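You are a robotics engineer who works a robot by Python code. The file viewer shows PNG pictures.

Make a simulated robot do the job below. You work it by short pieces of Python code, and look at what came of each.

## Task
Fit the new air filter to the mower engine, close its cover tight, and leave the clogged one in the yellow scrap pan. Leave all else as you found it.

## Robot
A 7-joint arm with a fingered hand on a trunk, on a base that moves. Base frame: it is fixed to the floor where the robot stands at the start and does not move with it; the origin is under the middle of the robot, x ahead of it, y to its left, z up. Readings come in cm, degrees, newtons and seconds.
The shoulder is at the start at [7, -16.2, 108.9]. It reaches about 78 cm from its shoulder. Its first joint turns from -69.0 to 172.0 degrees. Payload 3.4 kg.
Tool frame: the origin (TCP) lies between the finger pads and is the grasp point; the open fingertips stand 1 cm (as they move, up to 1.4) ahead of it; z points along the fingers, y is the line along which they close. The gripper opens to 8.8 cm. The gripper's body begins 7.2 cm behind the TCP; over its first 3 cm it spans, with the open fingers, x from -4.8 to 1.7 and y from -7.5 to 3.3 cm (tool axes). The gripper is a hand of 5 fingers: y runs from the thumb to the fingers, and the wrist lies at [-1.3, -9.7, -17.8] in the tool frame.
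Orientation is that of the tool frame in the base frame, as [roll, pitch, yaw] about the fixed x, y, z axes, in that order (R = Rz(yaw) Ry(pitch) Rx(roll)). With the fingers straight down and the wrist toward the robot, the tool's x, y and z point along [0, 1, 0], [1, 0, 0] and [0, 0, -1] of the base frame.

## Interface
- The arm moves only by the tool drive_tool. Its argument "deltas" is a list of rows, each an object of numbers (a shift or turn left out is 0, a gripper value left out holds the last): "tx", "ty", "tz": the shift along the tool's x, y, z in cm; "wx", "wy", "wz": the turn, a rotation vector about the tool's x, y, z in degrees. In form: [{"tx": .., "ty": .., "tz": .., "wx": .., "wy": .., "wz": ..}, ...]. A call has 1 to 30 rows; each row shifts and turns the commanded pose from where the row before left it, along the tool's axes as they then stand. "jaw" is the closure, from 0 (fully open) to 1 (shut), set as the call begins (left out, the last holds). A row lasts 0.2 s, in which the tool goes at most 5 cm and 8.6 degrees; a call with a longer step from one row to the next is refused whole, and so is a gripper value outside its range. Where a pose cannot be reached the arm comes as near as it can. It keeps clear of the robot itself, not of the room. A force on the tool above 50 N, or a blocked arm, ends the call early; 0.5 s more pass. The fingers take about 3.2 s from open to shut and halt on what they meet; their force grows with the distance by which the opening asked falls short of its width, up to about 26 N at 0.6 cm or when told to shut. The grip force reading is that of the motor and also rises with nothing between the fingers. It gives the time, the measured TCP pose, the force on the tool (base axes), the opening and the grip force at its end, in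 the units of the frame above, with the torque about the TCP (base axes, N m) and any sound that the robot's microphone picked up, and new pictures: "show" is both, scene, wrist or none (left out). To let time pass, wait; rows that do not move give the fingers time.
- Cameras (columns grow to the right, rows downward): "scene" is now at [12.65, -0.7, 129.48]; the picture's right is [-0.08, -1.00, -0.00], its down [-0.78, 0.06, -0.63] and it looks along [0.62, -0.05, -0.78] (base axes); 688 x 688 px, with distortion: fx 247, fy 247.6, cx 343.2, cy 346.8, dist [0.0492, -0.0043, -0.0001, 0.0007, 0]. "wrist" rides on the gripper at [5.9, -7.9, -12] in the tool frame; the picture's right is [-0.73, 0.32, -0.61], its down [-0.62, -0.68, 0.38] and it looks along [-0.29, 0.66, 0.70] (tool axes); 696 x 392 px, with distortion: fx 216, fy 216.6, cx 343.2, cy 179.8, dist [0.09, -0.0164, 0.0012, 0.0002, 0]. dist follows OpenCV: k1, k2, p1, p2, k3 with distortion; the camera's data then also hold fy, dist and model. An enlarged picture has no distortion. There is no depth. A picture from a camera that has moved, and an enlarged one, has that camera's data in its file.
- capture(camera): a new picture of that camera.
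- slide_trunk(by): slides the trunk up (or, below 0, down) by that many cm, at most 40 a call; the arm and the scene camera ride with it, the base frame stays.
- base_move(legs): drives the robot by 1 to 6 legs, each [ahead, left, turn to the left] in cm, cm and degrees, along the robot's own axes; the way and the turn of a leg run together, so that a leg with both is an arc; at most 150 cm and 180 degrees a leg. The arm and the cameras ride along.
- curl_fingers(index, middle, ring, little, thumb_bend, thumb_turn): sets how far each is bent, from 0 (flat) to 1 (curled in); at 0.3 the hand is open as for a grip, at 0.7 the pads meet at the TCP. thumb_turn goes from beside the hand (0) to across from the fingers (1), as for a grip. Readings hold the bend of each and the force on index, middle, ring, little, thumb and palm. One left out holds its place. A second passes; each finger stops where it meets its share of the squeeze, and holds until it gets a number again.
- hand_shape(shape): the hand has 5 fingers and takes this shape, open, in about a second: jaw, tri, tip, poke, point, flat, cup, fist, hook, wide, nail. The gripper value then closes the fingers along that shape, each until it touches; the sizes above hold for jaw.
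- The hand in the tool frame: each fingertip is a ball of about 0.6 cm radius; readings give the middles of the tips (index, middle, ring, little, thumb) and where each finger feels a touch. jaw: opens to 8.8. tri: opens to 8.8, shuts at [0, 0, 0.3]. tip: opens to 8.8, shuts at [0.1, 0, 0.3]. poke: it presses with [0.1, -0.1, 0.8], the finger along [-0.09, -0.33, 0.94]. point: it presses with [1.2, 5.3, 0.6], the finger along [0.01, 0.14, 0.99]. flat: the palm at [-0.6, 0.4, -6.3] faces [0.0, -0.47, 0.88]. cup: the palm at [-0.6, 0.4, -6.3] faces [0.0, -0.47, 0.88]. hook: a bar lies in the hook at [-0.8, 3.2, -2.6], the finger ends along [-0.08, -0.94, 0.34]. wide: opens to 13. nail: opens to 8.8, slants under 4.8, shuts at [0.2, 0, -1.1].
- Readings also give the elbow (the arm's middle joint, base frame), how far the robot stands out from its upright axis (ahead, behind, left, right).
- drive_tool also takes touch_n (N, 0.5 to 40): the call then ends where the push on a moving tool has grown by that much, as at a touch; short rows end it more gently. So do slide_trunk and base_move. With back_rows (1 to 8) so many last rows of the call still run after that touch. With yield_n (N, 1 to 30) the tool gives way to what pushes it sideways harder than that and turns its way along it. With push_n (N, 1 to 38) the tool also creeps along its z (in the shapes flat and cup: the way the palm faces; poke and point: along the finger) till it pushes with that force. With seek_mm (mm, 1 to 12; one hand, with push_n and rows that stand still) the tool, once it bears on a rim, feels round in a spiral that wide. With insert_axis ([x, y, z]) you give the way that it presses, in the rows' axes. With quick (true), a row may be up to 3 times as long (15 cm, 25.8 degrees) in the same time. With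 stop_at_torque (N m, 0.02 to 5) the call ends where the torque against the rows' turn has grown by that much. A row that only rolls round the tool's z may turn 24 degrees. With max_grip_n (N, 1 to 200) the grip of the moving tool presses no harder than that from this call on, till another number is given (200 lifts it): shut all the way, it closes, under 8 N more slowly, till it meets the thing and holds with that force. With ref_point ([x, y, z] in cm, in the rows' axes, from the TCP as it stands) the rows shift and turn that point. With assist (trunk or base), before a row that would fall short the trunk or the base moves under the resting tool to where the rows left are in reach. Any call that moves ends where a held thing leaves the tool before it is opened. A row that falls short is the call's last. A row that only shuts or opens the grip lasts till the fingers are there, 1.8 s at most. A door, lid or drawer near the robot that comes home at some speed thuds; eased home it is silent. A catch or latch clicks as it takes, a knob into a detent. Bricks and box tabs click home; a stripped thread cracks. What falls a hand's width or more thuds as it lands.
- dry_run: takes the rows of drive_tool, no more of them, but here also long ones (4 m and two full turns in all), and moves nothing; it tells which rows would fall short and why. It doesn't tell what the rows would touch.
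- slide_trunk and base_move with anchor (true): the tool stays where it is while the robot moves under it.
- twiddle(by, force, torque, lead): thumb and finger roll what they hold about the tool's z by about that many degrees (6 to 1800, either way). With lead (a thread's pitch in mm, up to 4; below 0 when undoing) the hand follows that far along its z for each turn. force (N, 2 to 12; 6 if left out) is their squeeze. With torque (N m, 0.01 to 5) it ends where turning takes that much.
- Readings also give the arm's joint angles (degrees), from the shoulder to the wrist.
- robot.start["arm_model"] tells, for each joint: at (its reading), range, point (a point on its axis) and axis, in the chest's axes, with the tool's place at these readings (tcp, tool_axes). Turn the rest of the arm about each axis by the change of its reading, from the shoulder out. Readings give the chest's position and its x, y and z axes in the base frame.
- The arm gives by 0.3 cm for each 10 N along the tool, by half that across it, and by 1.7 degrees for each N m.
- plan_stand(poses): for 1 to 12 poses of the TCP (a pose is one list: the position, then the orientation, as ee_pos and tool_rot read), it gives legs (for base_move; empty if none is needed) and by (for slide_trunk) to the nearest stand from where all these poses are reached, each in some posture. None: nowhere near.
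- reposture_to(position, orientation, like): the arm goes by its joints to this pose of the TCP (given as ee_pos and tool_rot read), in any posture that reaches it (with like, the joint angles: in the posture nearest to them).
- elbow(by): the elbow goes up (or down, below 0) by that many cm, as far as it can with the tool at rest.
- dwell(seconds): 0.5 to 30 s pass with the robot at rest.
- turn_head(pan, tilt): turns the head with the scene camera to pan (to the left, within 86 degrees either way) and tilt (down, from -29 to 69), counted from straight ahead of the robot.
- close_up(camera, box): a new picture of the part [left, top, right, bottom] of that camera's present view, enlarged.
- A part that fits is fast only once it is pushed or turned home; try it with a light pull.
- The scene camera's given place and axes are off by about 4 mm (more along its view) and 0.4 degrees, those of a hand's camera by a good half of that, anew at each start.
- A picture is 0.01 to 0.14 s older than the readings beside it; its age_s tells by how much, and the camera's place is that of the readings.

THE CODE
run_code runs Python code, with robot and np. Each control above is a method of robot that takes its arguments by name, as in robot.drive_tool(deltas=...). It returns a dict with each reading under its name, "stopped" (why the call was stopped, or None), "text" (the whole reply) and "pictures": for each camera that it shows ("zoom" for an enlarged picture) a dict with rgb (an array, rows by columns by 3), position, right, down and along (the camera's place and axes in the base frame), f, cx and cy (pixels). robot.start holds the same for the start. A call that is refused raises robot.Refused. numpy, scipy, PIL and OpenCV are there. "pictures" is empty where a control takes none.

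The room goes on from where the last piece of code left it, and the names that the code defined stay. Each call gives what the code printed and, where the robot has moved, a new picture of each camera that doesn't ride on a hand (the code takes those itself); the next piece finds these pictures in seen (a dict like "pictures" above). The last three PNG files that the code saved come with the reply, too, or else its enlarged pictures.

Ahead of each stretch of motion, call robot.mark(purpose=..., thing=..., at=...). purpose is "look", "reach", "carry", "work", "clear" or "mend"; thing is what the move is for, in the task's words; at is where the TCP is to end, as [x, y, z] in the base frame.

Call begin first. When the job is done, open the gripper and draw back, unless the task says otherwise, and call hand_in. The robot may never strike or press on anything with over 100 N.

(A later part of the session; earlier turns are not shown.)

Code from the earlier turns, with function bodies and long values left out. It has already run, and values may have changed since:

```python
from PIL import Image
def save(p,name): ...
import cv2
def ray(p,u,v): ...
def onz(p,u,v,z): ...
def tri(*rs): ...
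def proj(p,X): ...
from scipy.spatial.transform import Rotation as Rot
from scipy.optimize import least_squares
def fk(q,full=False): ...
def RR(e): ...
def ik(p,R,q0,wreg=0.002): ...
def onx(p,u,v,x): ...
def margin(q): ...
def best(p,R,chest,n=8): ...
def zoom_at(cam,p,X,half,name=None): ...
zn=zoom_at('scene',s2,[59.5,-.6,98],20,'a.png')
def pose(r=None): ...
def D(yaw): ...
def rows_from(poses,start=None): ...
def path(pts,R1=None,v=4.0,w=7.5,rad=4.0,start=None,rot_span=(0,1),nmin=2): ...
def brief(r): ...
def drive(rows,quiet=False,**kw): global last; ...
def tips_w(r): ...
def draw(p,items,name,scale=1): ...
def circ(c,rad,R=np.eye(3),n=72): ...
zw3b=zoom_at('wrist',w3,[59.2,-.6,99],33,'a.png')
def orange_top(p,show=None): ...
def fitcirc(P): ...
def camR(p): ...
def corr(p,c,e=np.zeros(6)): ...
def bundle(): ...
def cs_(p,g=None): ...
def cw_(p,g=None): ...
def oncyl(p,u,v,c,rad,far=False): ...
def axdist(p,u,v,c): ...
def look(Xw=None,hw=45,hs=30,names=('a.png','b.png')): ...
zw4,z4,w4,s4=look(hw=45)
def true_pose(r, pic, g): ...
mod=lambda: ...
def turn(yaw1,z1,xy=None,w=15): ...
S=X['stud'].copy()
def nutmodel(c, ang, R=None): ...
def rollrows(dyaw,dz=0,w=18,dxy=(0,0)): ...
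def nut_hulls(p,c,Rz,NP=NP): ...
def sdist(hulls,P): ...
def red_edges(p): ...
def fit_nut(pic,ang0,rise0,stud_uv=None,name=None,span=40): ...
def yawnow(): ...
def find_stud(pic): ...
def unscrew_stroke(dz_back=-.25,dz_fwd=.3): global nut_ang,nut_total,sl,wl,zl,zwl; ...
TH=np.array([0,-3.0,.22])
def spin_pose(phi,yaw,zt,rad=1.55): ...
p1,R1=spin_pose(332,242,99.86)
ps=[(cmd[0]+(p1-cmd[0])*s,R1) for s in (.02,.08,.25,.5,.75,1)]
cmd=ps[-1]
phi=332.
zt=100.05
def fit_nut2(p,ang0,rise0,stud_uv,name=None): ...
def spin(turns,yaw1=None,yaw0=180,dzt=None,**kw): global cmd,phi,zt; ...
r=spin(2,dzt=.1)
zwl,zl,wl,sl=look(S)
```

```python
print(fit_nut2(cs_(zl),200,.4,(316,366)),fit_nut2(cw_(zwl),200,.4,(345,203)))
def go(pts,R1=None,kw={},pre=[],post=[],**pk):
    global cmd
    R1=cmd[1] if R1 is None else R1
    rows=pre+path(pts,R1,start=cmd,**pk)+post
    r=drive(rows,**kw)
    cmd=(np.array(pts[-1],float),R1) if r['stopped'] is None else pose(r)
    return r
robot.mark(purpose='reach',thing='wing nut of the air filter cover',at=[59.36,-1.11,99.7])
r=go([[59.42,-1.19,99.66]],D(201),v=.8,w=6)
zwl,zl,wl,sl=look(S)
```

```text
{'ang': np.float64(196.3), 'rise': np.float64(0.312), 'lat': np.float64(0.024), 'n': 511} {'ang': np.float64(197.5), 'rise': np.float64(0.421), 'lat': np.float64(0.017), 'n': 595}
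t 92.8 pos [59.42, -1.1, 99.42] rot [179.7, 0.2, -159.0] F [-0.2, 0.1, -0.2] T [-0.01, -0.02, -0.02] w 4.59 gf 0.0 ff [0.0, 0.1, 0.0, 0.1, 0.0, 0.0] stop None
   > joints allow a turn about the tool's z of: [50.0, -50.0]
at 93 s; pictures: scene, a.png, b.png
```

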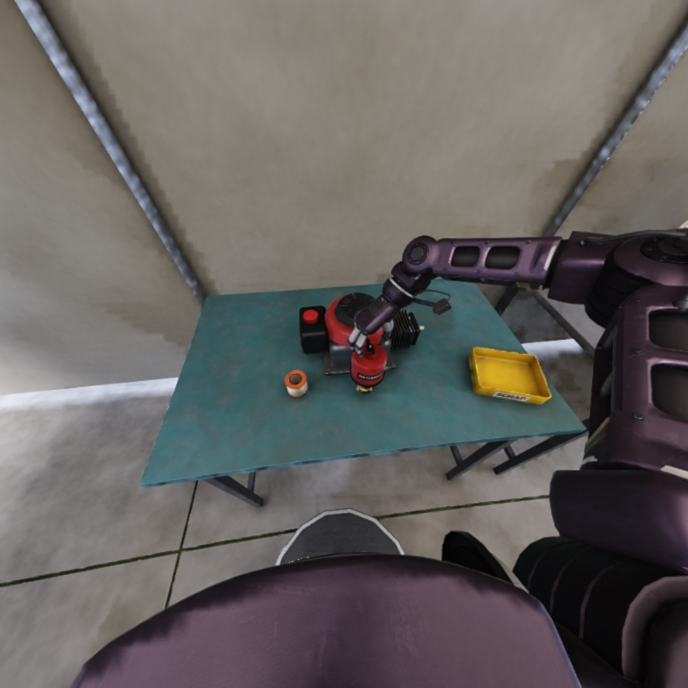

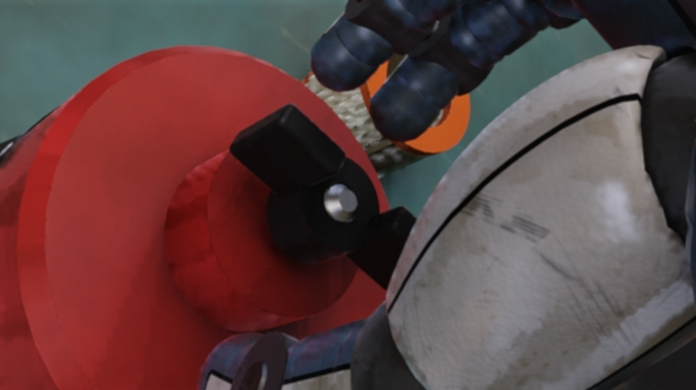

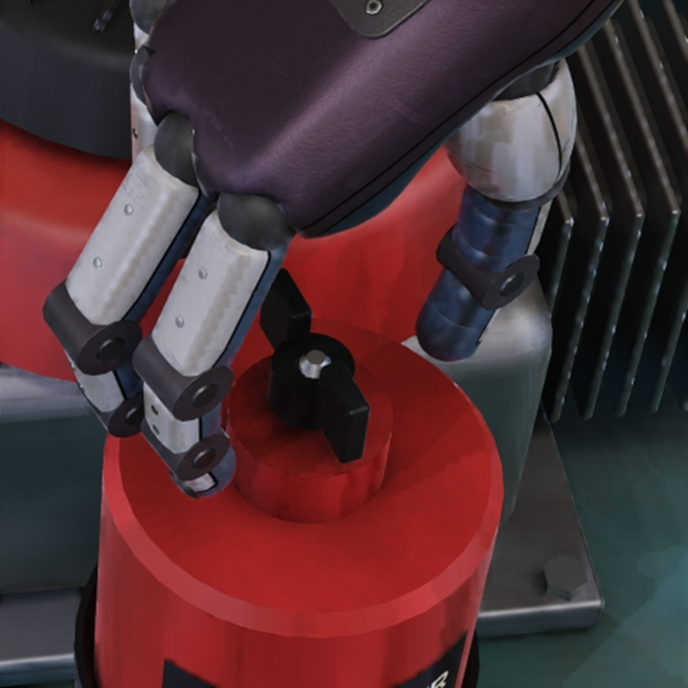

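```python
print(proj(cw_(zwl),S))
r=drive([{'tz':-.15},{},{}],jaw=1,max_grip_n=10); cmd=(cmd[0]+[0,0,.15],cmd[1]); print(r['fingertips'])
r_grip=r; zw_grip,z_grip,_,_=look(names=('c.png',None))
robot.mark(purpose='carry',thing='wing nut of the air filter cover',at=[51,9,81])
r=go([cmd[0]+[0,0,2.4]],v=.45,kw=dict(touch_n=4)); print(r['fingertips']); r_held=r
zw_held,z_held,wl,sl=look()
```

```text
[[347.07 197.41]]
t 93.9 pos [59.32, -1.12, 99.68] rot [179.7, 0.2, -159.0] F [-0.7, -0.5, -1.5] T [0.01, 0.0, -0.01] w 2.2 gf 0.1 ff [0.0, 0.1, 0.0, 0.0, 0.0, 0.0] stop None
   > mean force: [-0.18, 0.12, -0.15]
   > joints allow a turn about the tool's z of: [50.0, -50.0]
[[0.83, 1.57, 0.27], [-0.79, 1.48, 0.36], [-2.08, -0.57, -4.77], [-3.01, -0.65, -5.21], [0.01, -1.88, 0.32]]
t 96.5 pos [59.43, -1.35, 102.16] rot [179.7, 0.2, -159.0] F [0.0, -0.2, -0.5] T [0.03, -0.02, -0.07] w 0.94 gf 9.8 ff [4.5, 4.6, 0.0, 0.0, 7.9, 0.1] stop None
   > touch: [[0.52, 0.57, 0.3], [-0.51, 0.56, 0.23], -, -, [0.16, -0.65, 0.2]]
   > joints allow a turn about the tool's z of: [50.0, -40.0]
[[0.7, 0.93, 0.24], [-0.82, 0.97, 0.24], [-2.03, -0.51, -5.53], [-3.08, -0.56, -5.87], [0.01, -1.18, 0.18]]
at 96 s; pictures: scene, c.png, a.png, b.png
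```

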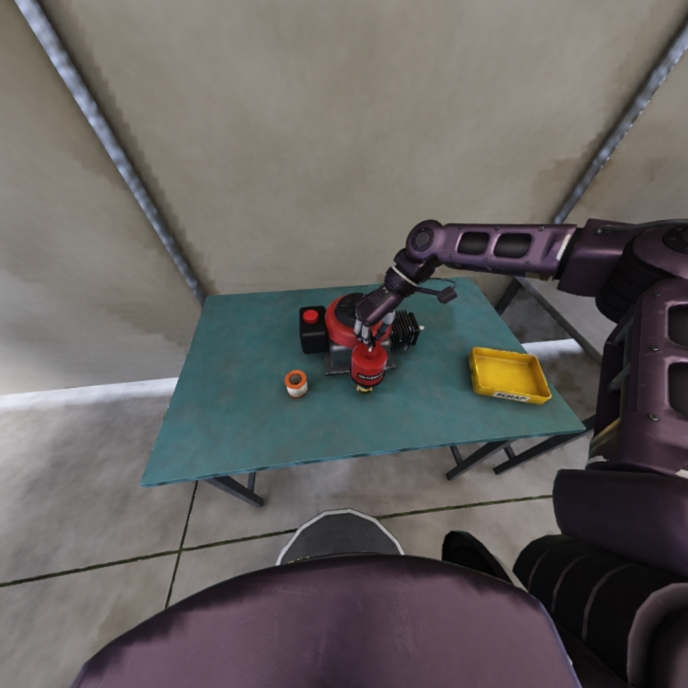

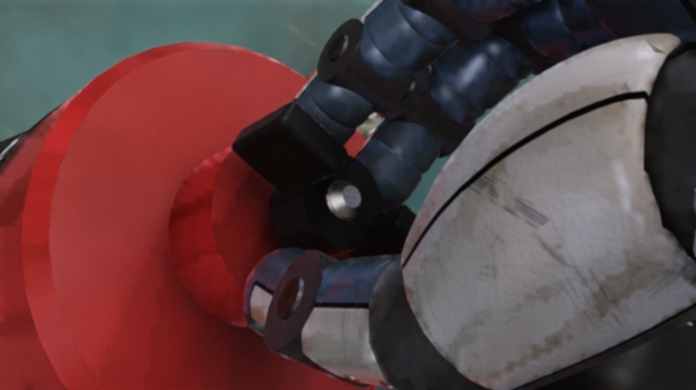

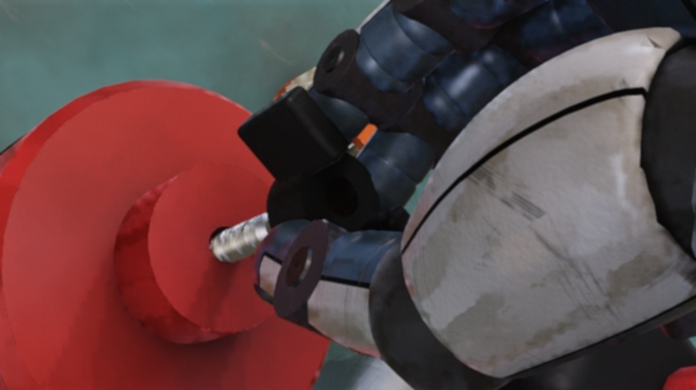

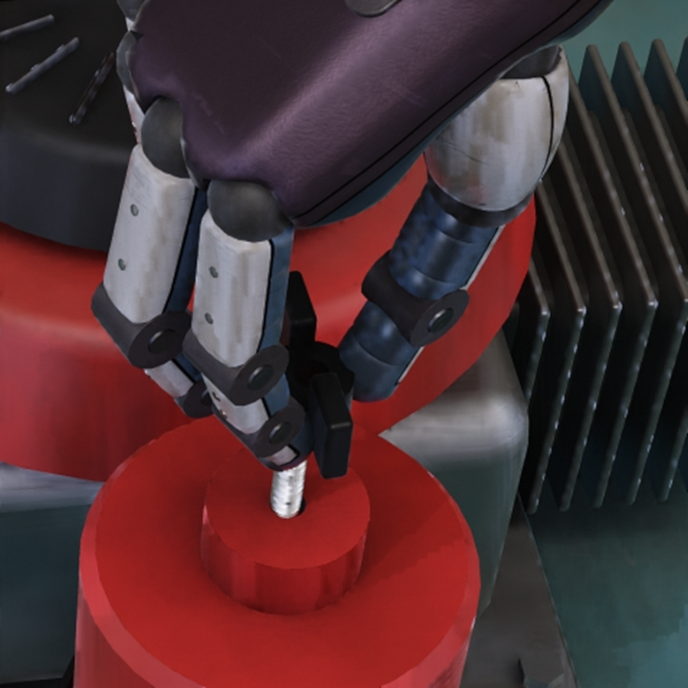

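```python
pts=[[57,1.5,103.5],[50.5,8.5,100],[50.5,8.5,82.2]]
print(robot.dry_run(deltas=path(pts,D(140),start=cmd,v=3)+[{'tz':1.5}])['text'])
r=go(pts,D(140),v=3,rot_span=(0,.7))
print(r['joint angles'],r['trunk travel left (down, up)'])
zwl,zl,wl,sl=look()
```

```text
every row is in reach
fingertips at the last pose, as now bent (base frame): [[50.5, 9.6, 80.3], [51.7, 8.7, 80.3], [51.7, 6.7, 86.1], [52.5, 6.1, 86.5], [49.7, 7.6, 80.4]]
t 99.7 pos [50.47, 8.61, 82.25] rot [179.8, 0.1, 139.9] F [0.0, -0.7, 0.8] T [0.01, -0.03, 0.02] w 0.91 gf 10.4 ff [5.6, 4.6, 0.0, 0.0, 9.0, 0.0] stop None
   > touch: [[0.65, 0.69, 0.32], [-0.54, 0.51, 0.27], -, -, [0.12, -0.68, 0.23]]
   > joints allow a turn about the tool's z of: [40.0, -40.0]
[74.2, 34.7, -119.7, 120.9, 17.8, -45.6, 69.7] [-69.4, 24.6]
at 100 s; pictures: scene, a.png, b.png
```

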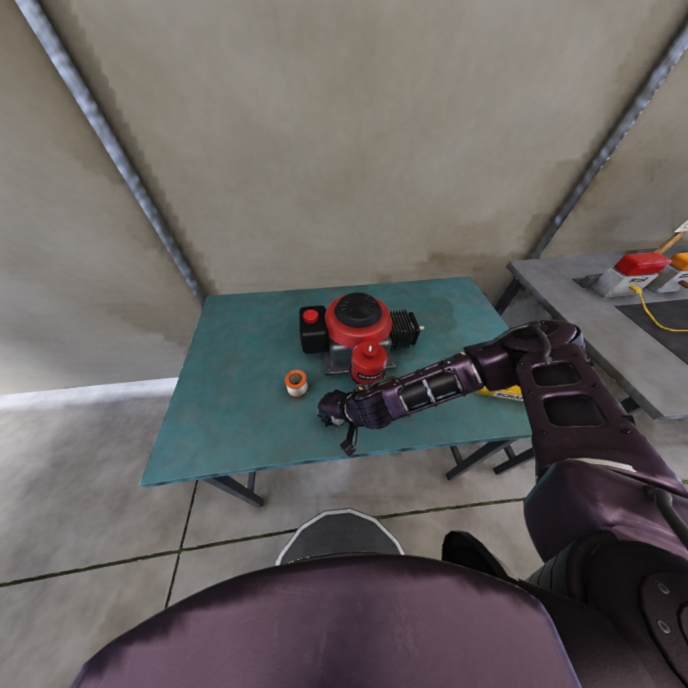

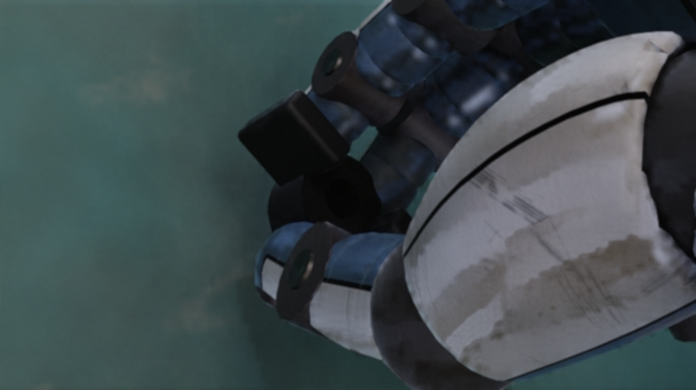

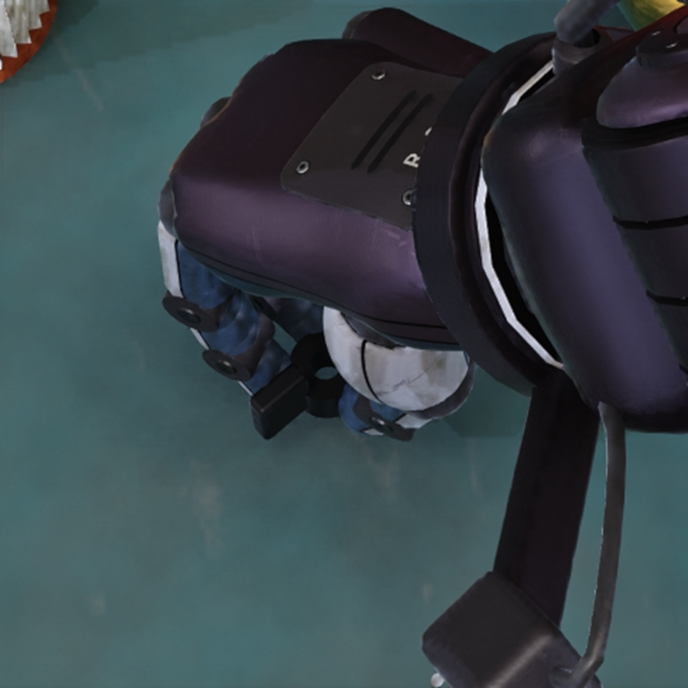

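```python
r=drive([{'tz':.3}]*2+[{'tz':.15}]*10,touch_n=2); cmd=pose(r); r_nutdown=r
print(r['fingertips'])
zwl,zl,wl,sl=look()
```

```text
t 101.8 pos [50.49, 8.64, 81.05] rot [179.8, 0.1, 139.9] F [0.5, 0.7, 1.4] T [0.04, 0.0, 0.03] w 0.88 gf 8.7 ff [5.2, 4.8, 0.0, 0.1, 8.5, 0.0] stop stopped in row 8: the force on the tool changed by as much as was asked; the commanded pose now lies on the row's line, as far along as the tool got
   > touch: [[0.42, 0.76, 0.36], [-0.45, 0.59, 0.31], -, -, [0.17, -0.82, 0.33]]
   > joints allow a turn about the tool's z of: [40.0, -40.0]
   > stopped in row 8: the force on the tool changed by as much as was asked; the commanded pose now lies on the row's line, as far along as the tool got
[[0.69, 0.89, 0.4], [-0.8, 0.91, 0.28], [-2.11, -0.35, -5.46], [-3.02, -0.52, -5.99], [-0.04, -1.06, 0.19]]
at 102 s; pictures: scene, a.png, b.png
```

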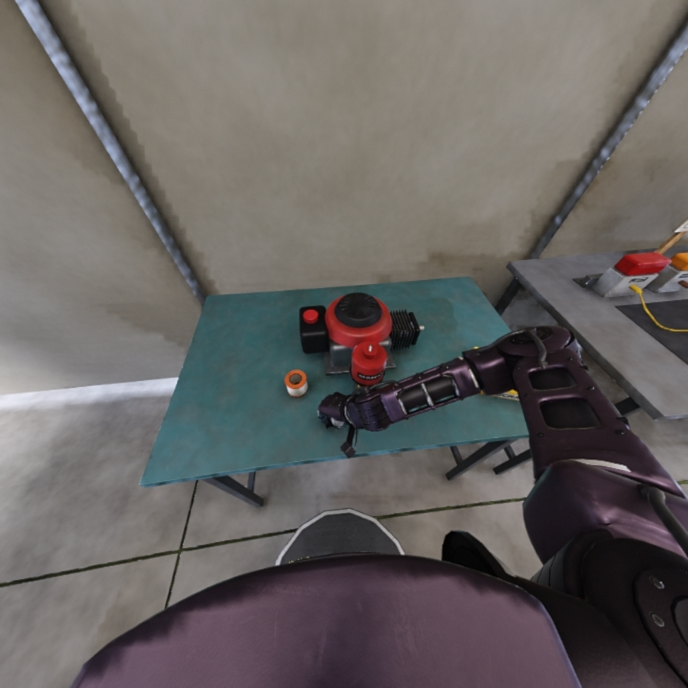

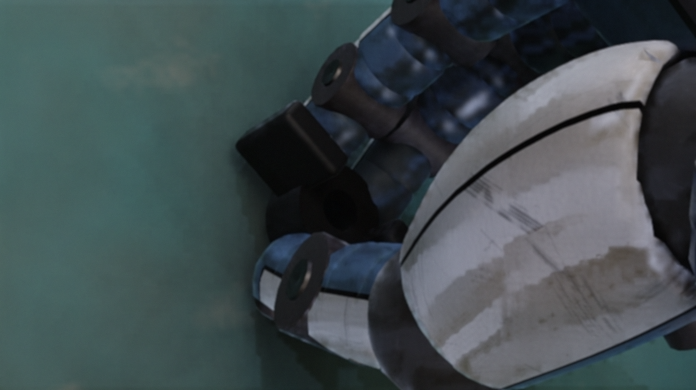

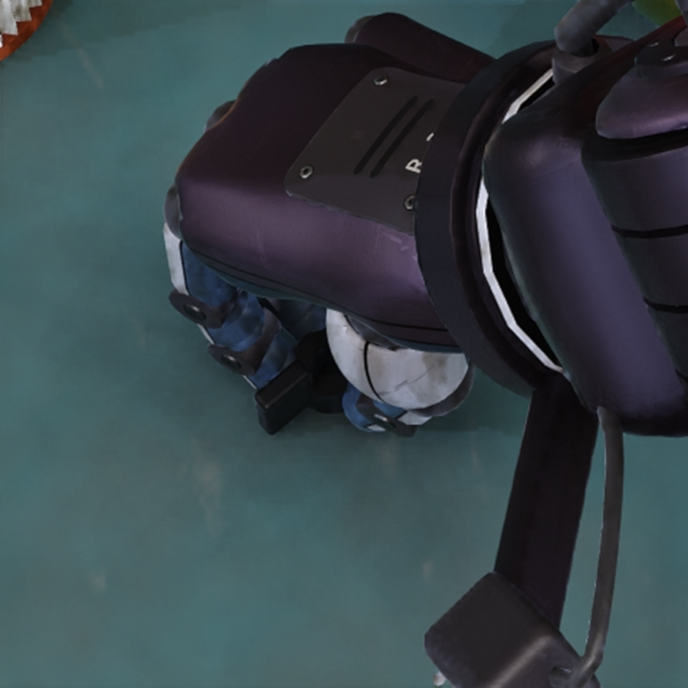

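```python
robot.mark(purpose='clear',thing='wing nut of the air filter cover',at=[50.5,8.5,84])
cmd=(np.array([50.5,8.5,81.05+.2]),D(140))
r=go([[50.5,8.5,84.5]],v=1.5,pre=[{'tz':-.05}]*4,kw=dict(jaw=.4)); r_nutleft=r
NUT=np.array([50.5,8.6,79.95])
zw_nut,z_nut,_,_=look(NUT+[0,0,1],hw=33,names=('c.png',None))
assert r['grip_width']>4
robot.mark(purpose='reach',thing='air filter cover',at=[59.36,-1.11,97.9])
r=go([[51,8,103],[59.36,-1.15,103.5],[59.36,-1.15,98.0]],D(165),v=2.6,rad=4)
print(r['fingertips'],r['joint angles'],r['trunk travel left (down, up)'])
zwl,zl,wl,sl=look(hw=60)
print(proj(cw_(zwl),S),proj(cs_(zl),S))
```

```text
t 105.1 pos [50.39, 8.45, 84.41] rot [179.8, 0.1, 139.9] F [0.0, -0.1, 0.1] T [0.01, -0.01, -0.01] w 5.37 gf 0.0 ff [0.0, 0.0, 0.0, 0.1, 0.0, 0.0] stop None
   > joints allow a turn about the tool's z of: [30.0, -40.0]
t 108.6 pos [59.28, -1.33, 97.92] rot [179.6, 0.1, 164.9] F [0.5, 0.3, 1.4] T [0.07, -0.01, 0.02] w 5.39 gf 0.2 ff [0.0, 1.9, 0.1, 0.0, 0.0, 0.1] stop None
   > touch: [-, [-0.86, 3.18, 0.98], -, -, -]
   > joints allow a turn about the tool's z of: [10.0, -90.0]
[[0.78, 3.24, 0.22], [-0.67, 3.15, 0.29], [-2.07, -0.58, -4.7], [-3.07, -0.63, -5.24], [0.01, -3.32, 0.38]] [103.2, 50.6, -118.3, 108.6, 112.2, -36.3, -31.8] [-69.4, 24.6]
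[[407.52 167.91]] [[315.57 294.58]]
at 109 s; pictures: scene, c.png, a.png, b.png
```

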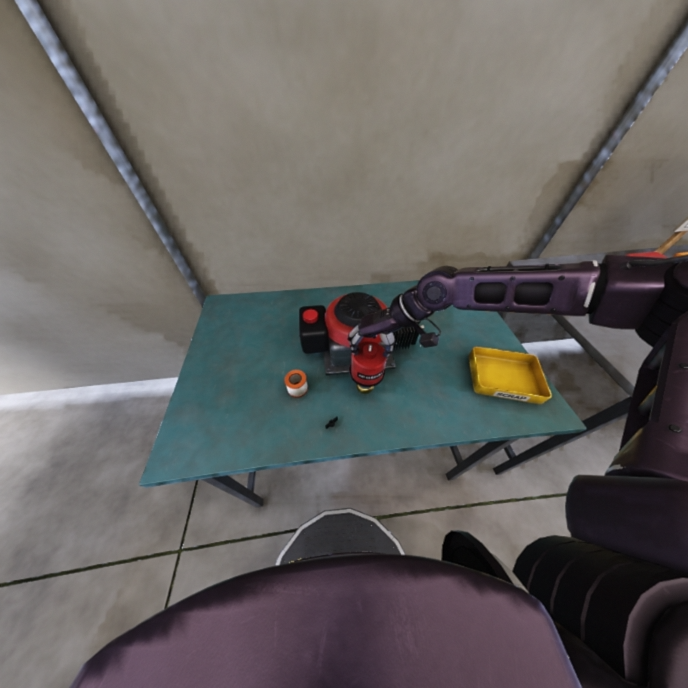

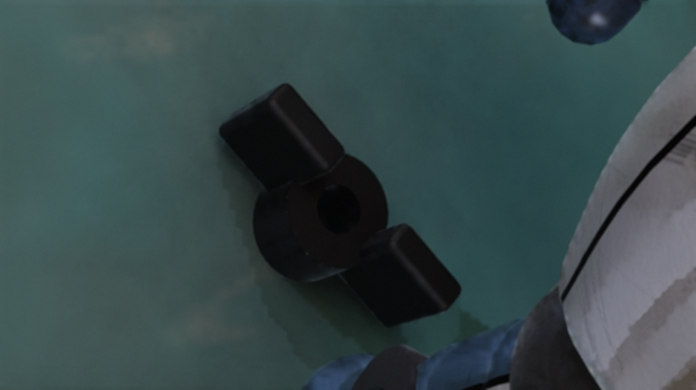

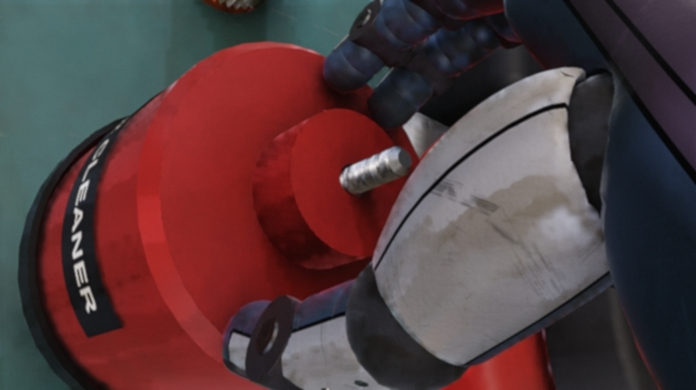

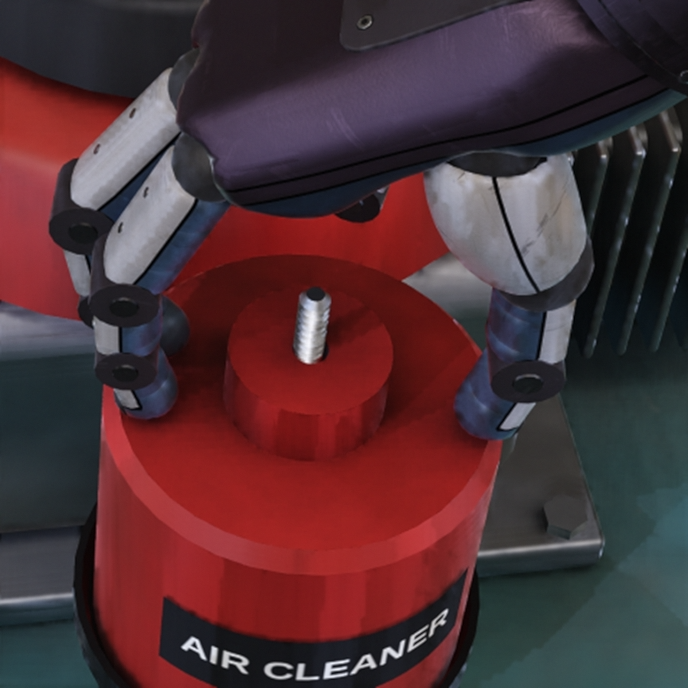

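```python
r=drive([{'tz':-.2,'ty':.12}]+[{}]*6,jaw=1,max_grip_n=16); cmd=(cmd[0]+cmd[1]@[0,.12,-.2],cmd[1]); print(r['fingertips'])
r_cg=r; zw_cg,z_cg,w_cg,s_cg=look(hw=60,names=('c.png',None))
assert r['gripper_force']>8
robot.mark(purpose='carry',thing='air filter cover',at=[53,-17,88.7])
print(robot.dry_run(deltas=path([cmd[0]+[0,0,12.5]],start=cmd,v=1.5))['text'])
r=go([cmd[0]+[0,0,3]],v=.5,kw=dict(touch_n=8)); print(r['fingertips'])
zwl,zl,wl,sl=look(hw=60,hs=40)
```

```text
t 110.5 pos [59.29, -1.03, 98.01] rot [179.7, 0.0, 164.8] F [0.8, 0.9, 0.0] T [0.04, -0.04, 0.02] w 2.51 gf 11.5 ff [5.1, 5.5, 0.0, 0.0, 9.5, 0.1] stop None
   > mean force: [0.18, 0.36, 0.25]
   > touch: [[0.59, 1.3, 0.29], [-0.64, 1.39, 0.31], -, -, [0.05, -1.69, 0.21]]
   > joints allow a turn about the tool's z of: [10.0, -90.0]
[[0.72, 1.7, 0.23], [-0.75, 1.82, 0.28], [-2.03, -0.58, -5.04], [-2.95, -0.63, -5.47], [0.01, -2.05, 0.2]]
every row is in reach
fingertips at the last pose, as now bent (base frame): [[58.9, 0.7, 110.3], [60.4, 0.4, 110.3], [61.1, -2.3, 115.6], [62.0, -2.5, 116.1], [58.7, -3.1, 110.4]]
t 112.7 pos [59.14, -1.09, 101.2] rot [179.7, 0.0, 164.8] F [0.5, -0.5, -0.8] T [0.02, 0.01, 0.01] w 2.31 gf 16.1 ff [8.2, 7.9, 0.0, 0.0, 14.3, 0.1] stop None
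   > touch: [[0.55, 1.35, 0.36], [-0.63, 1.5, 0.29], -, -, [0.02, -1.62, 0.13]]
   > joints allow a turn about the tool's z of: [10.0, -80.0]
[[0.65, 1.71, 0.33], [-0.75, 1.82, 0.28], [-2.02, -0.5, -5.54], [-3.05, -0.44, -5.88], [0.01, -2.05, 0.2]]
at 113 s; pictures: scene, c.png, a.png, b.png
```

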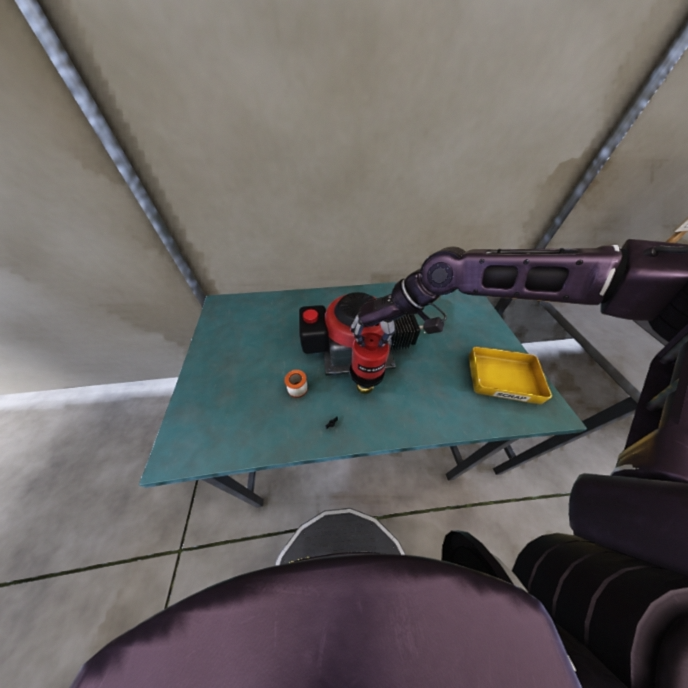

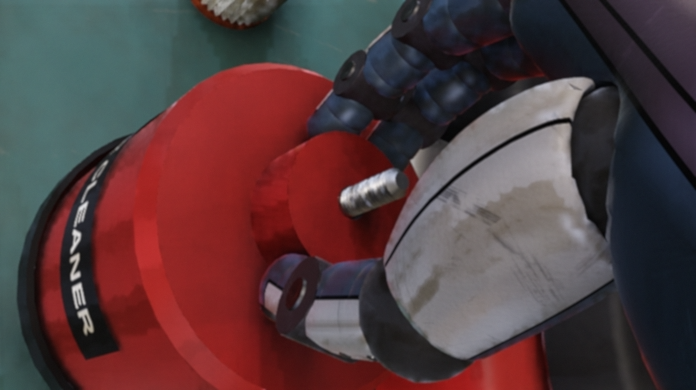

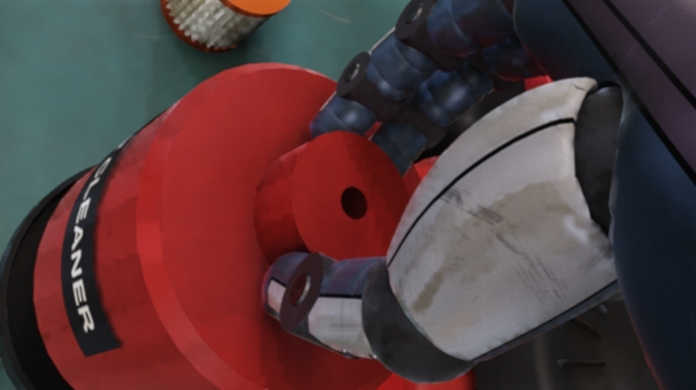

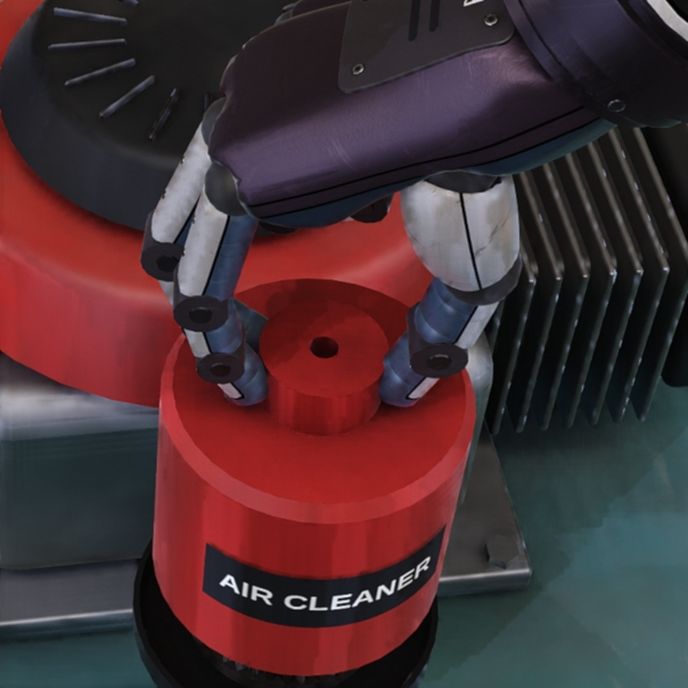

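```python
pts=[[cmd[0][0],cmd[0][1],113],[53,-17,112],[53,-17,90.3]]
print(robot.dry_run(deltas=path(pts,D(160),start=cmd,v=2.6,rad=3.5)+[{'tz':2}])['text'])
r=go(pts,D(160),v=2.6,rad=3.5)
assert r['stopped'] is None
r=drive([{'tz':.3}]*2+[{'tz':.2}]*12,touch_n=2.5); r_cdown=r
print(r['fingertips'])
zwl,zl,wl,sl=look(hw=70,hs=40)
z_open=zoom_at('scene',sl,[59.36,-1.1,93],35,'c.png')
```

```text
every row is in reach
fingertips at the last pose, as now bent (base frame): [[52.8, -15.2, 87.9], [54.2, -15.6, 87.9], [54.7, -18.1, 93.7], [55.6, -18.5, 94.1], [52.2, -18.9, 88.0]]
t 117.2 pos [52.82, -17.19, 90.04] rot [-180.0, 0.2, 159.9] F [0.7, 0.0, -0.8] T [0.01, -0.01, 0.03] w 2.21 gf 16.4 ff [6.7, 6.5, 0.1, 0.1, 13.7, 0.1] stop None
   > touch: [[0.6, 1.34, 0.29], [-0.58, 1.4, 0.31], -, -, [-0.07, -1.56, 0.26]]
   > joints allow a turn about the tool's z of: [20.0, -150.0]
t 119.8 pos [52.86, -17.02, 88.37] rot [-180.0, 0.2, 159.9] F [-0.6, -0.6, 0.6] T [-0.01, 0.01, -0.01] w 2.19 gf 15.6 ff [7.1, 6.6, 0.0, 0.0, 14.4, 0.2] stop stopped in row 10: the force on the tool changed by as much as was asked; the commanded pose now lies on the row's line, as far along as the tool got
   > touch: [[0.62, 1.34, 0.27], [-0.52, 1.4, 0.38], -, -, [0.05, -1.54, 0.26]]
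   > joints allow a turn about the tool's z of: [10.0, -160.0]
   > stopped in row 10: the force on the tool changed by as much as was asked; the commanded pose now lies on the row's line, as far along as the tool got
[[0.81, 1.6, 0.26], [-0.84, 1.72, 0.31], [-2.08, -0.27, -5.51], [-3.05, -0.44, -5.88], [0.01, -2.05, 0.2]]
at 120 s; pictures: scene, a.png, b.png, c.png
```

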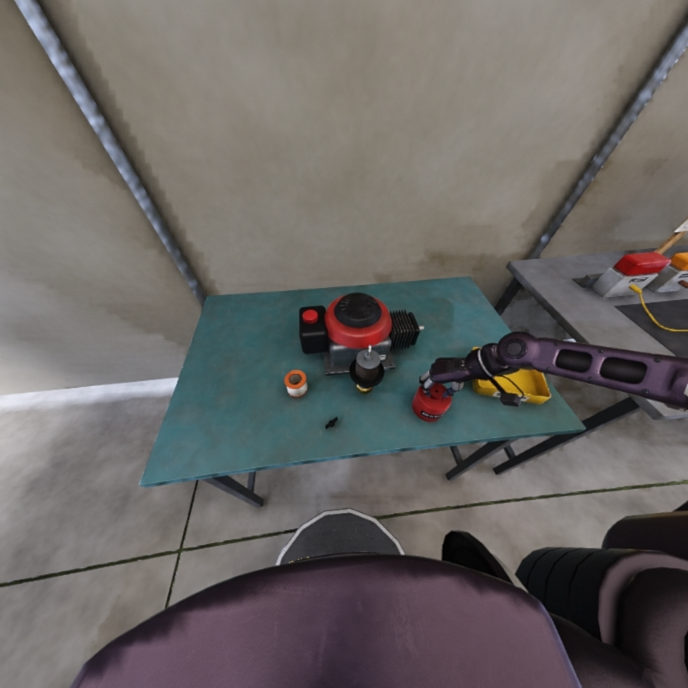

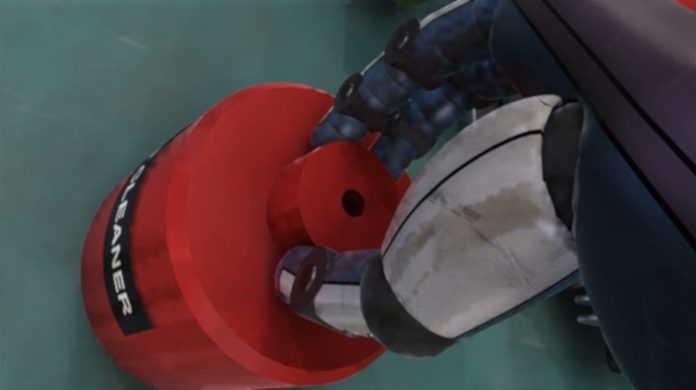

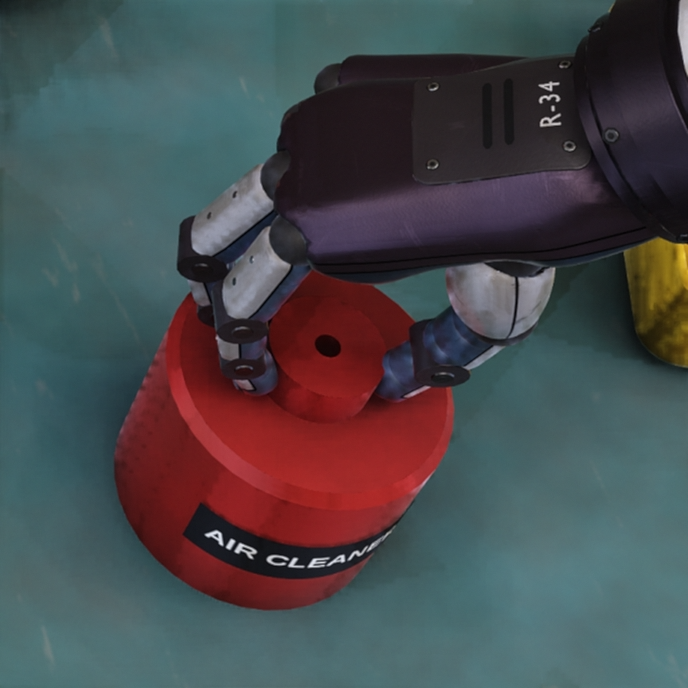

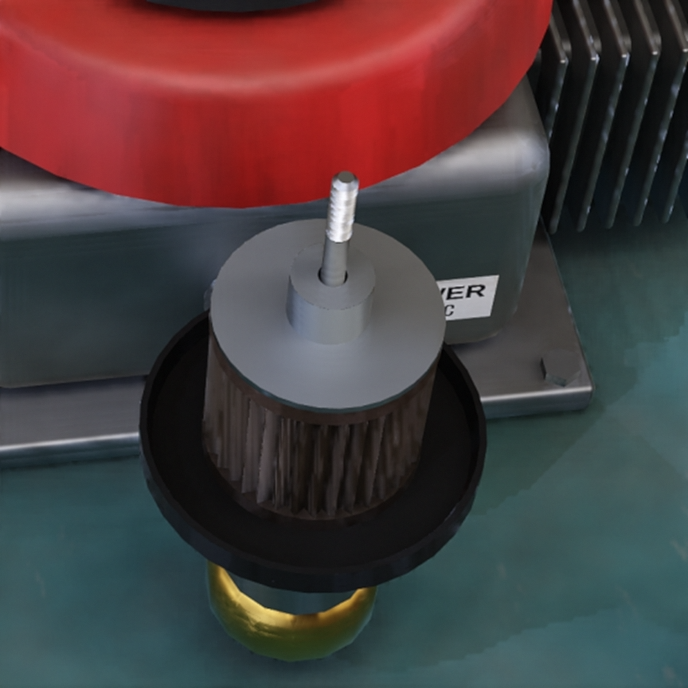

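```python
zpl=zoom_at('scene',sl,[59.36,-1.1,95.5],20,'a.png')
p=cs_(z_open); d=np.array([345,177])-proj(p,S)[0]; print(d); p['cx']+=d[0]; p['cy']+=d[1]
print('plate r',axdist(p,210,305,S),axdist(p,446,320,S),'knob r',axdist(p,289,285,S),axdist(p,375,290,S),'filter',axdist(p,204,420,S),axdist(p,428,440,S),'base',axdist(p,140,420,S),axdist(p,487,440,S))
print('plate',oncyl(p,325,409,S,2.88),oncyl(p,330,219,S,2.88,True),'knob top',oncyl(p,331,310,S,1.03),'knob bot',oncyl(p,328,344,S,1.03),'filter bot',oncyl(p,313,527,S,2.8),'lip',oncyl(p,310,569,S,4.45))
draw(p,[('line',circ([*S[:2],z],rad)) for z,rad in ((96.2,1.03),(94.9,1.03),(94.9,2.88),(89.6,2.8))],'b.png',1.4)
z_nut2=zoom_at('scene',sl,NUT+[0,0,.8],15,'c.png')
```

```text
[-0.23 -0.74]
plate r -2.7910073848805292 2.7952358268399387 knob r -0.966025759332198 1.0462723950694335 filter -2.7346709778252283 2.9409025415634376 base -4.365414832212488 4.355562155565
plate [56.52 -0.63 94.84] [62.2  -1.62 94.67] knob top [58.35 -0.94 96.19] knob bot [58.34 -0.97 94.84] filter bot [56.59 -0.76 89.51] lip [54.97 -0.39 90.27]
at 120 s; pictures: a.png, b.png, c.png
```

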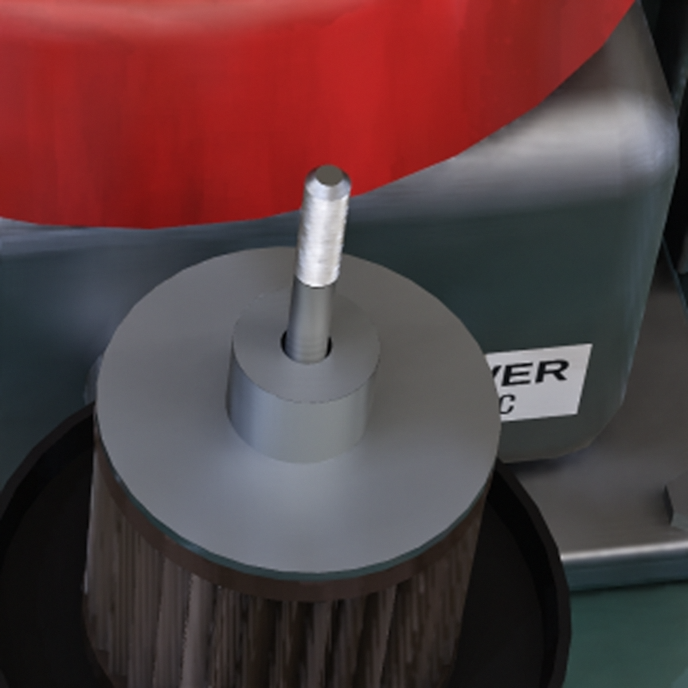

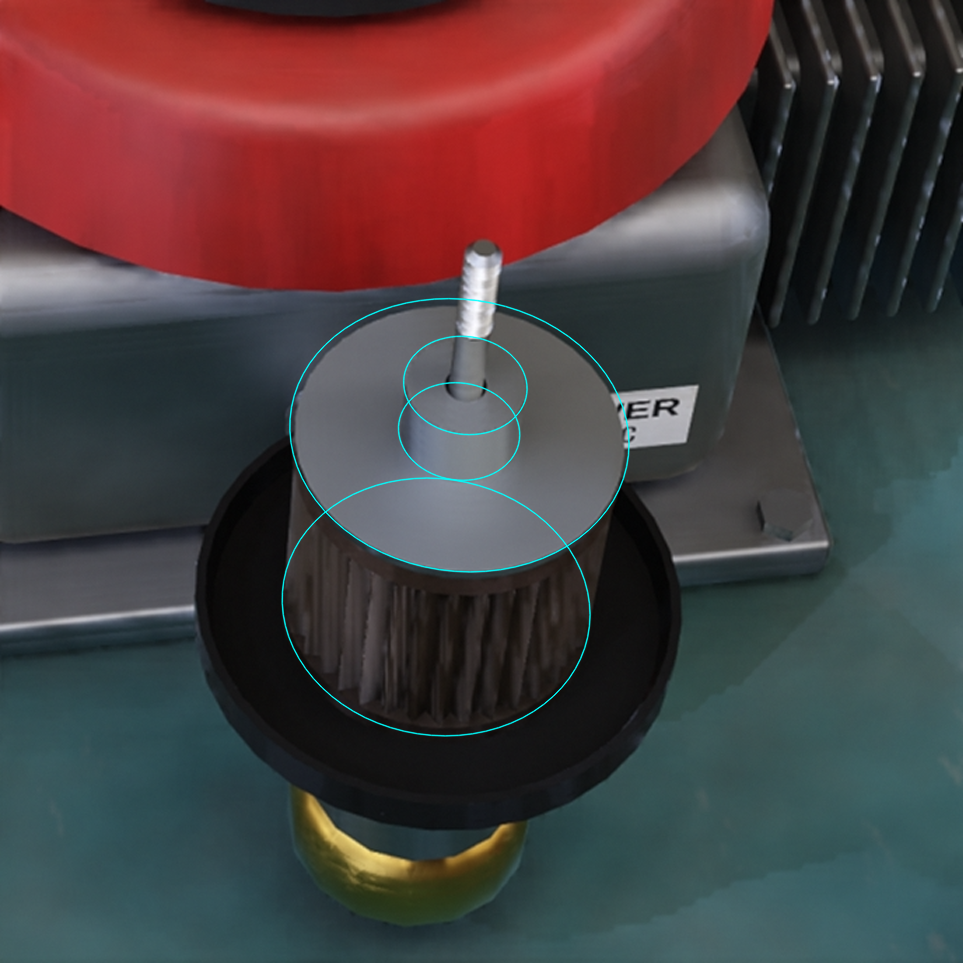

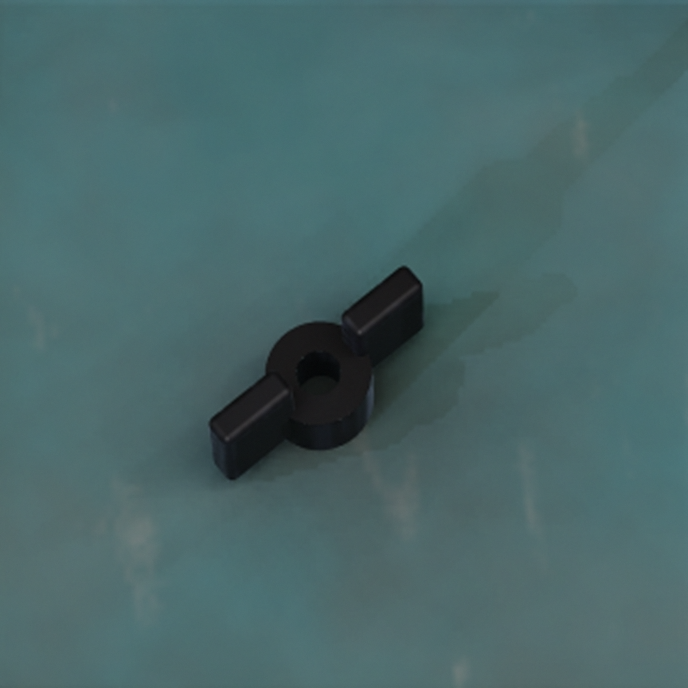

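```python
COVER=np.array(r_cdown['ee_pos'])
robot.mark(purpose='clear',thing='air filter cover',at=[53,-17,92])
cmd=(np.array([53,-17,88.45+.24]),D(160))
r=go([[53,-17,92]],v=1.5,pre=[{'tz':-.12}]*2,kw=dict(jaw=.45))
assert r['grip_width']>4
r_cleft=r; zw_cl,z_cl,_,_=look(COVER,hw=70,hs=40,names=('c.png',None))
robot.mark(purpose='reach',thing='hold-down plate on the clogged filter',at=[59.36,-1.11,96.25])
r=go([[53.5,-16,103],[59.44,-1.11,103.5],[59.44,-1.11,96.4]],D(165),v=2.6,rad=4)
print(r['fingertips'],r['joint angles'],r['trunk travel left (down, up)'])
zwl,zl,wl,sl=look(hw=60)
print(proj(cw_(zwl),S),proj(cs_(zl),S))
```

```text
t 121.5 pos [52.87, -17.07, 91.88] rot [-180.0, 0.2, 159.9] F [0.1, 0.1, -0.1] T [-0.03, -0.02, 0.01] w 4.85 gf 0.1 ff [0.1, 0.1, 0.0, 0.0, 0.0, 0.1] stop None
   > joints allow a turn about the tool's z of: [20.0, -150.0]
t 125.1 pos [59.43, -1.12, 96.39] rot [-180.0, 0.0, 165.0] F [-0.6, 0.4, -0.5] T [-0.01, -0.01, 0.0] w 4.85 gf 0.1 ff [0.1, 0.1, 0.0, 0.1, 0.1, 0.0] stop None
   > joints allow a turn about the tool's z of: [10.0, -90.0]
[[0.73, 3.01, 0.41], [-0.69, 2.94, 0.4], [-2.05, -0.59, -4.72], [-3.17, -0.68, -5.18], [-0.02, -3.17, 0.3]] [99.3, 50.1, -115.9, 107.2, 109.7, -36.6, -31.6] [-69.5, 24.5]
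[[453.17 152.08]] [[337.26 250.25]]
at 125 s; pictures: scene, c.png, a.png, b.png
```

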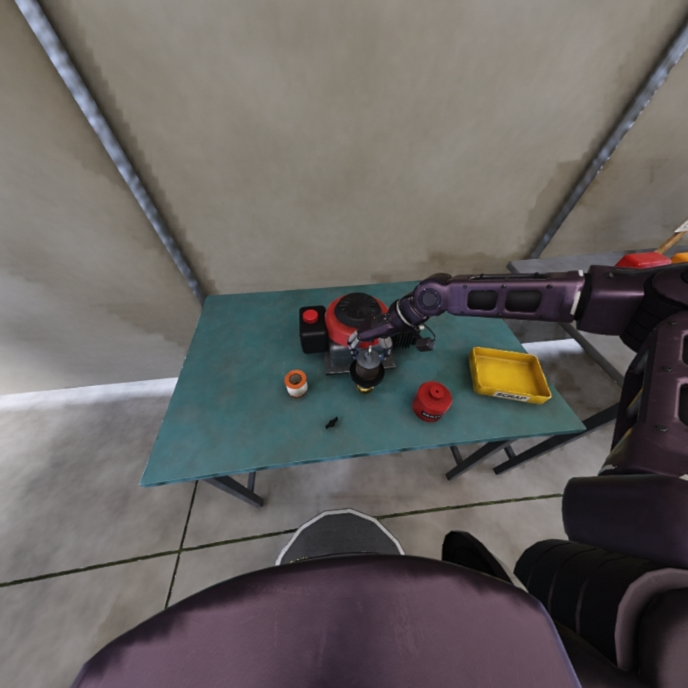

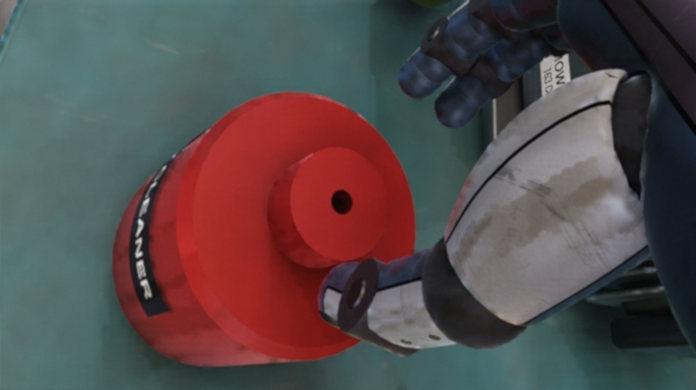

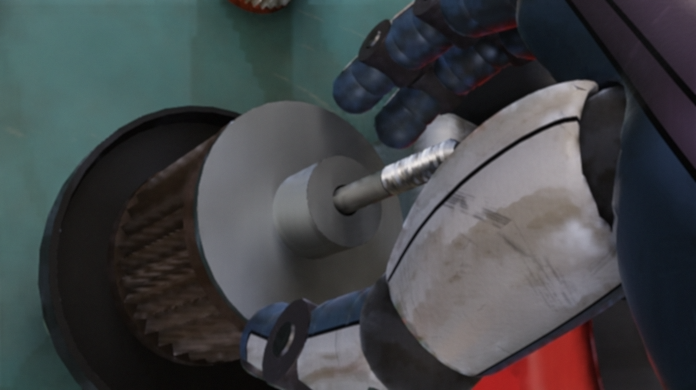

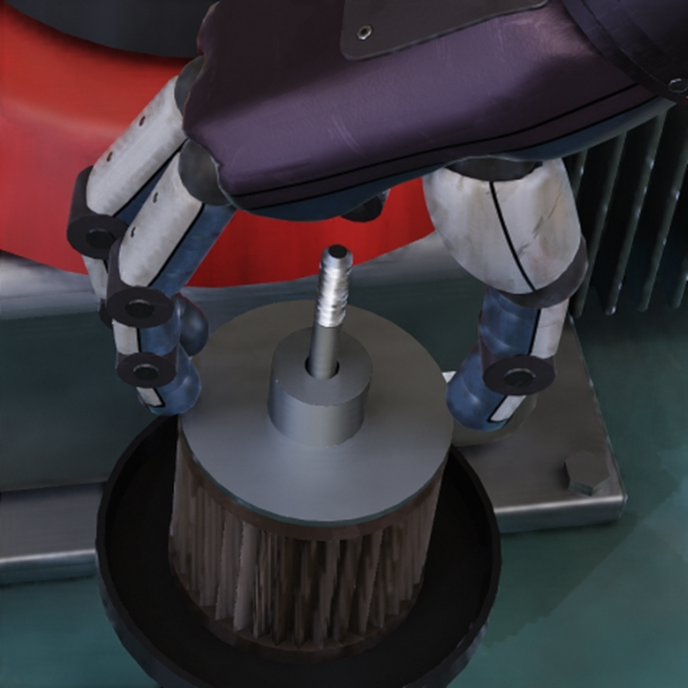

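```python
r=drive([{'tz':.1},{}],jaw=1,max_grip_n=11); cmd=(cmd[0]-[0,0,.1],cmd[1]); print(r['fingertips'])
if r['gripper_force']<6: r=drive([{}]*4)
assert r['gripper_force']>6
r_pg=r; zw_pg,z_pg,w_pg,s_pg=look(hw=60,names=('c.png',None))
robot.mark(purpose='carry',thing='hold-down plate',at=[51.5,16.5,81.5])
r=go([cmd[0]+[0,0,7]],v=.6,kw=dict(touch_n=6)); print(r['fingertips']); r_pup=r
zw_pup,z_pup,wl,sl=look(hw=60,hs=40)
```

```text
t 127.5 pos [59.4, -1.01, 96.33] rot [-180.0, 0.0, 165.0] F [0.9, 2.6, -0.1] T [0.05, -0.02, -0.04] w 0.98 gf 11.1 ff [6.3, 6.5, 0.1, 0.0, 9.7, 0.1] stop None
   > touch: [[0.63, 0.73, 0.35], [-0.64, 0.73, 0.42], -, -, [0.02, -1.12, 0.28]]
   > joints allow a turn about the tool's z of: [10.0, -90.0]
[[0.84, 0.92, 0.44], [-0.8, 0.99, 0.4], [-2.17, -0.65, -5.12], [-3.05, -0.68, -5.65], [0.01, -1.57, 0.31]]
t 131.0 pos [59.18, -1.11, 103.22] rot [-180.0, 0.0, 165.0] F [-0.1, 0.1, -1.5] T [0.01, 0.0, 0.01] w 1.1 gf 11.7 ff [5.5, 6.4, 0.1, 0.0, 10.8, 0.0] stop None
   > touch: [[0.5, 0.64, 0.28], [-0.63, 0.66, 0.39], -, -, [-0.06, -1.12, 0.14]]
   > joints allow a turn about the tool's z of: [180.0, -70.0]
[[0.68, 0.82, 0.29], [-0.8, 0.99, 0.4], [-2.09, -0.41, -5.49], [-3.14, -0.55, -5.92], [0.03, -1.54, 0.22]]
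at 131 s; pictures: scene, c.png, a.png, b.png
```

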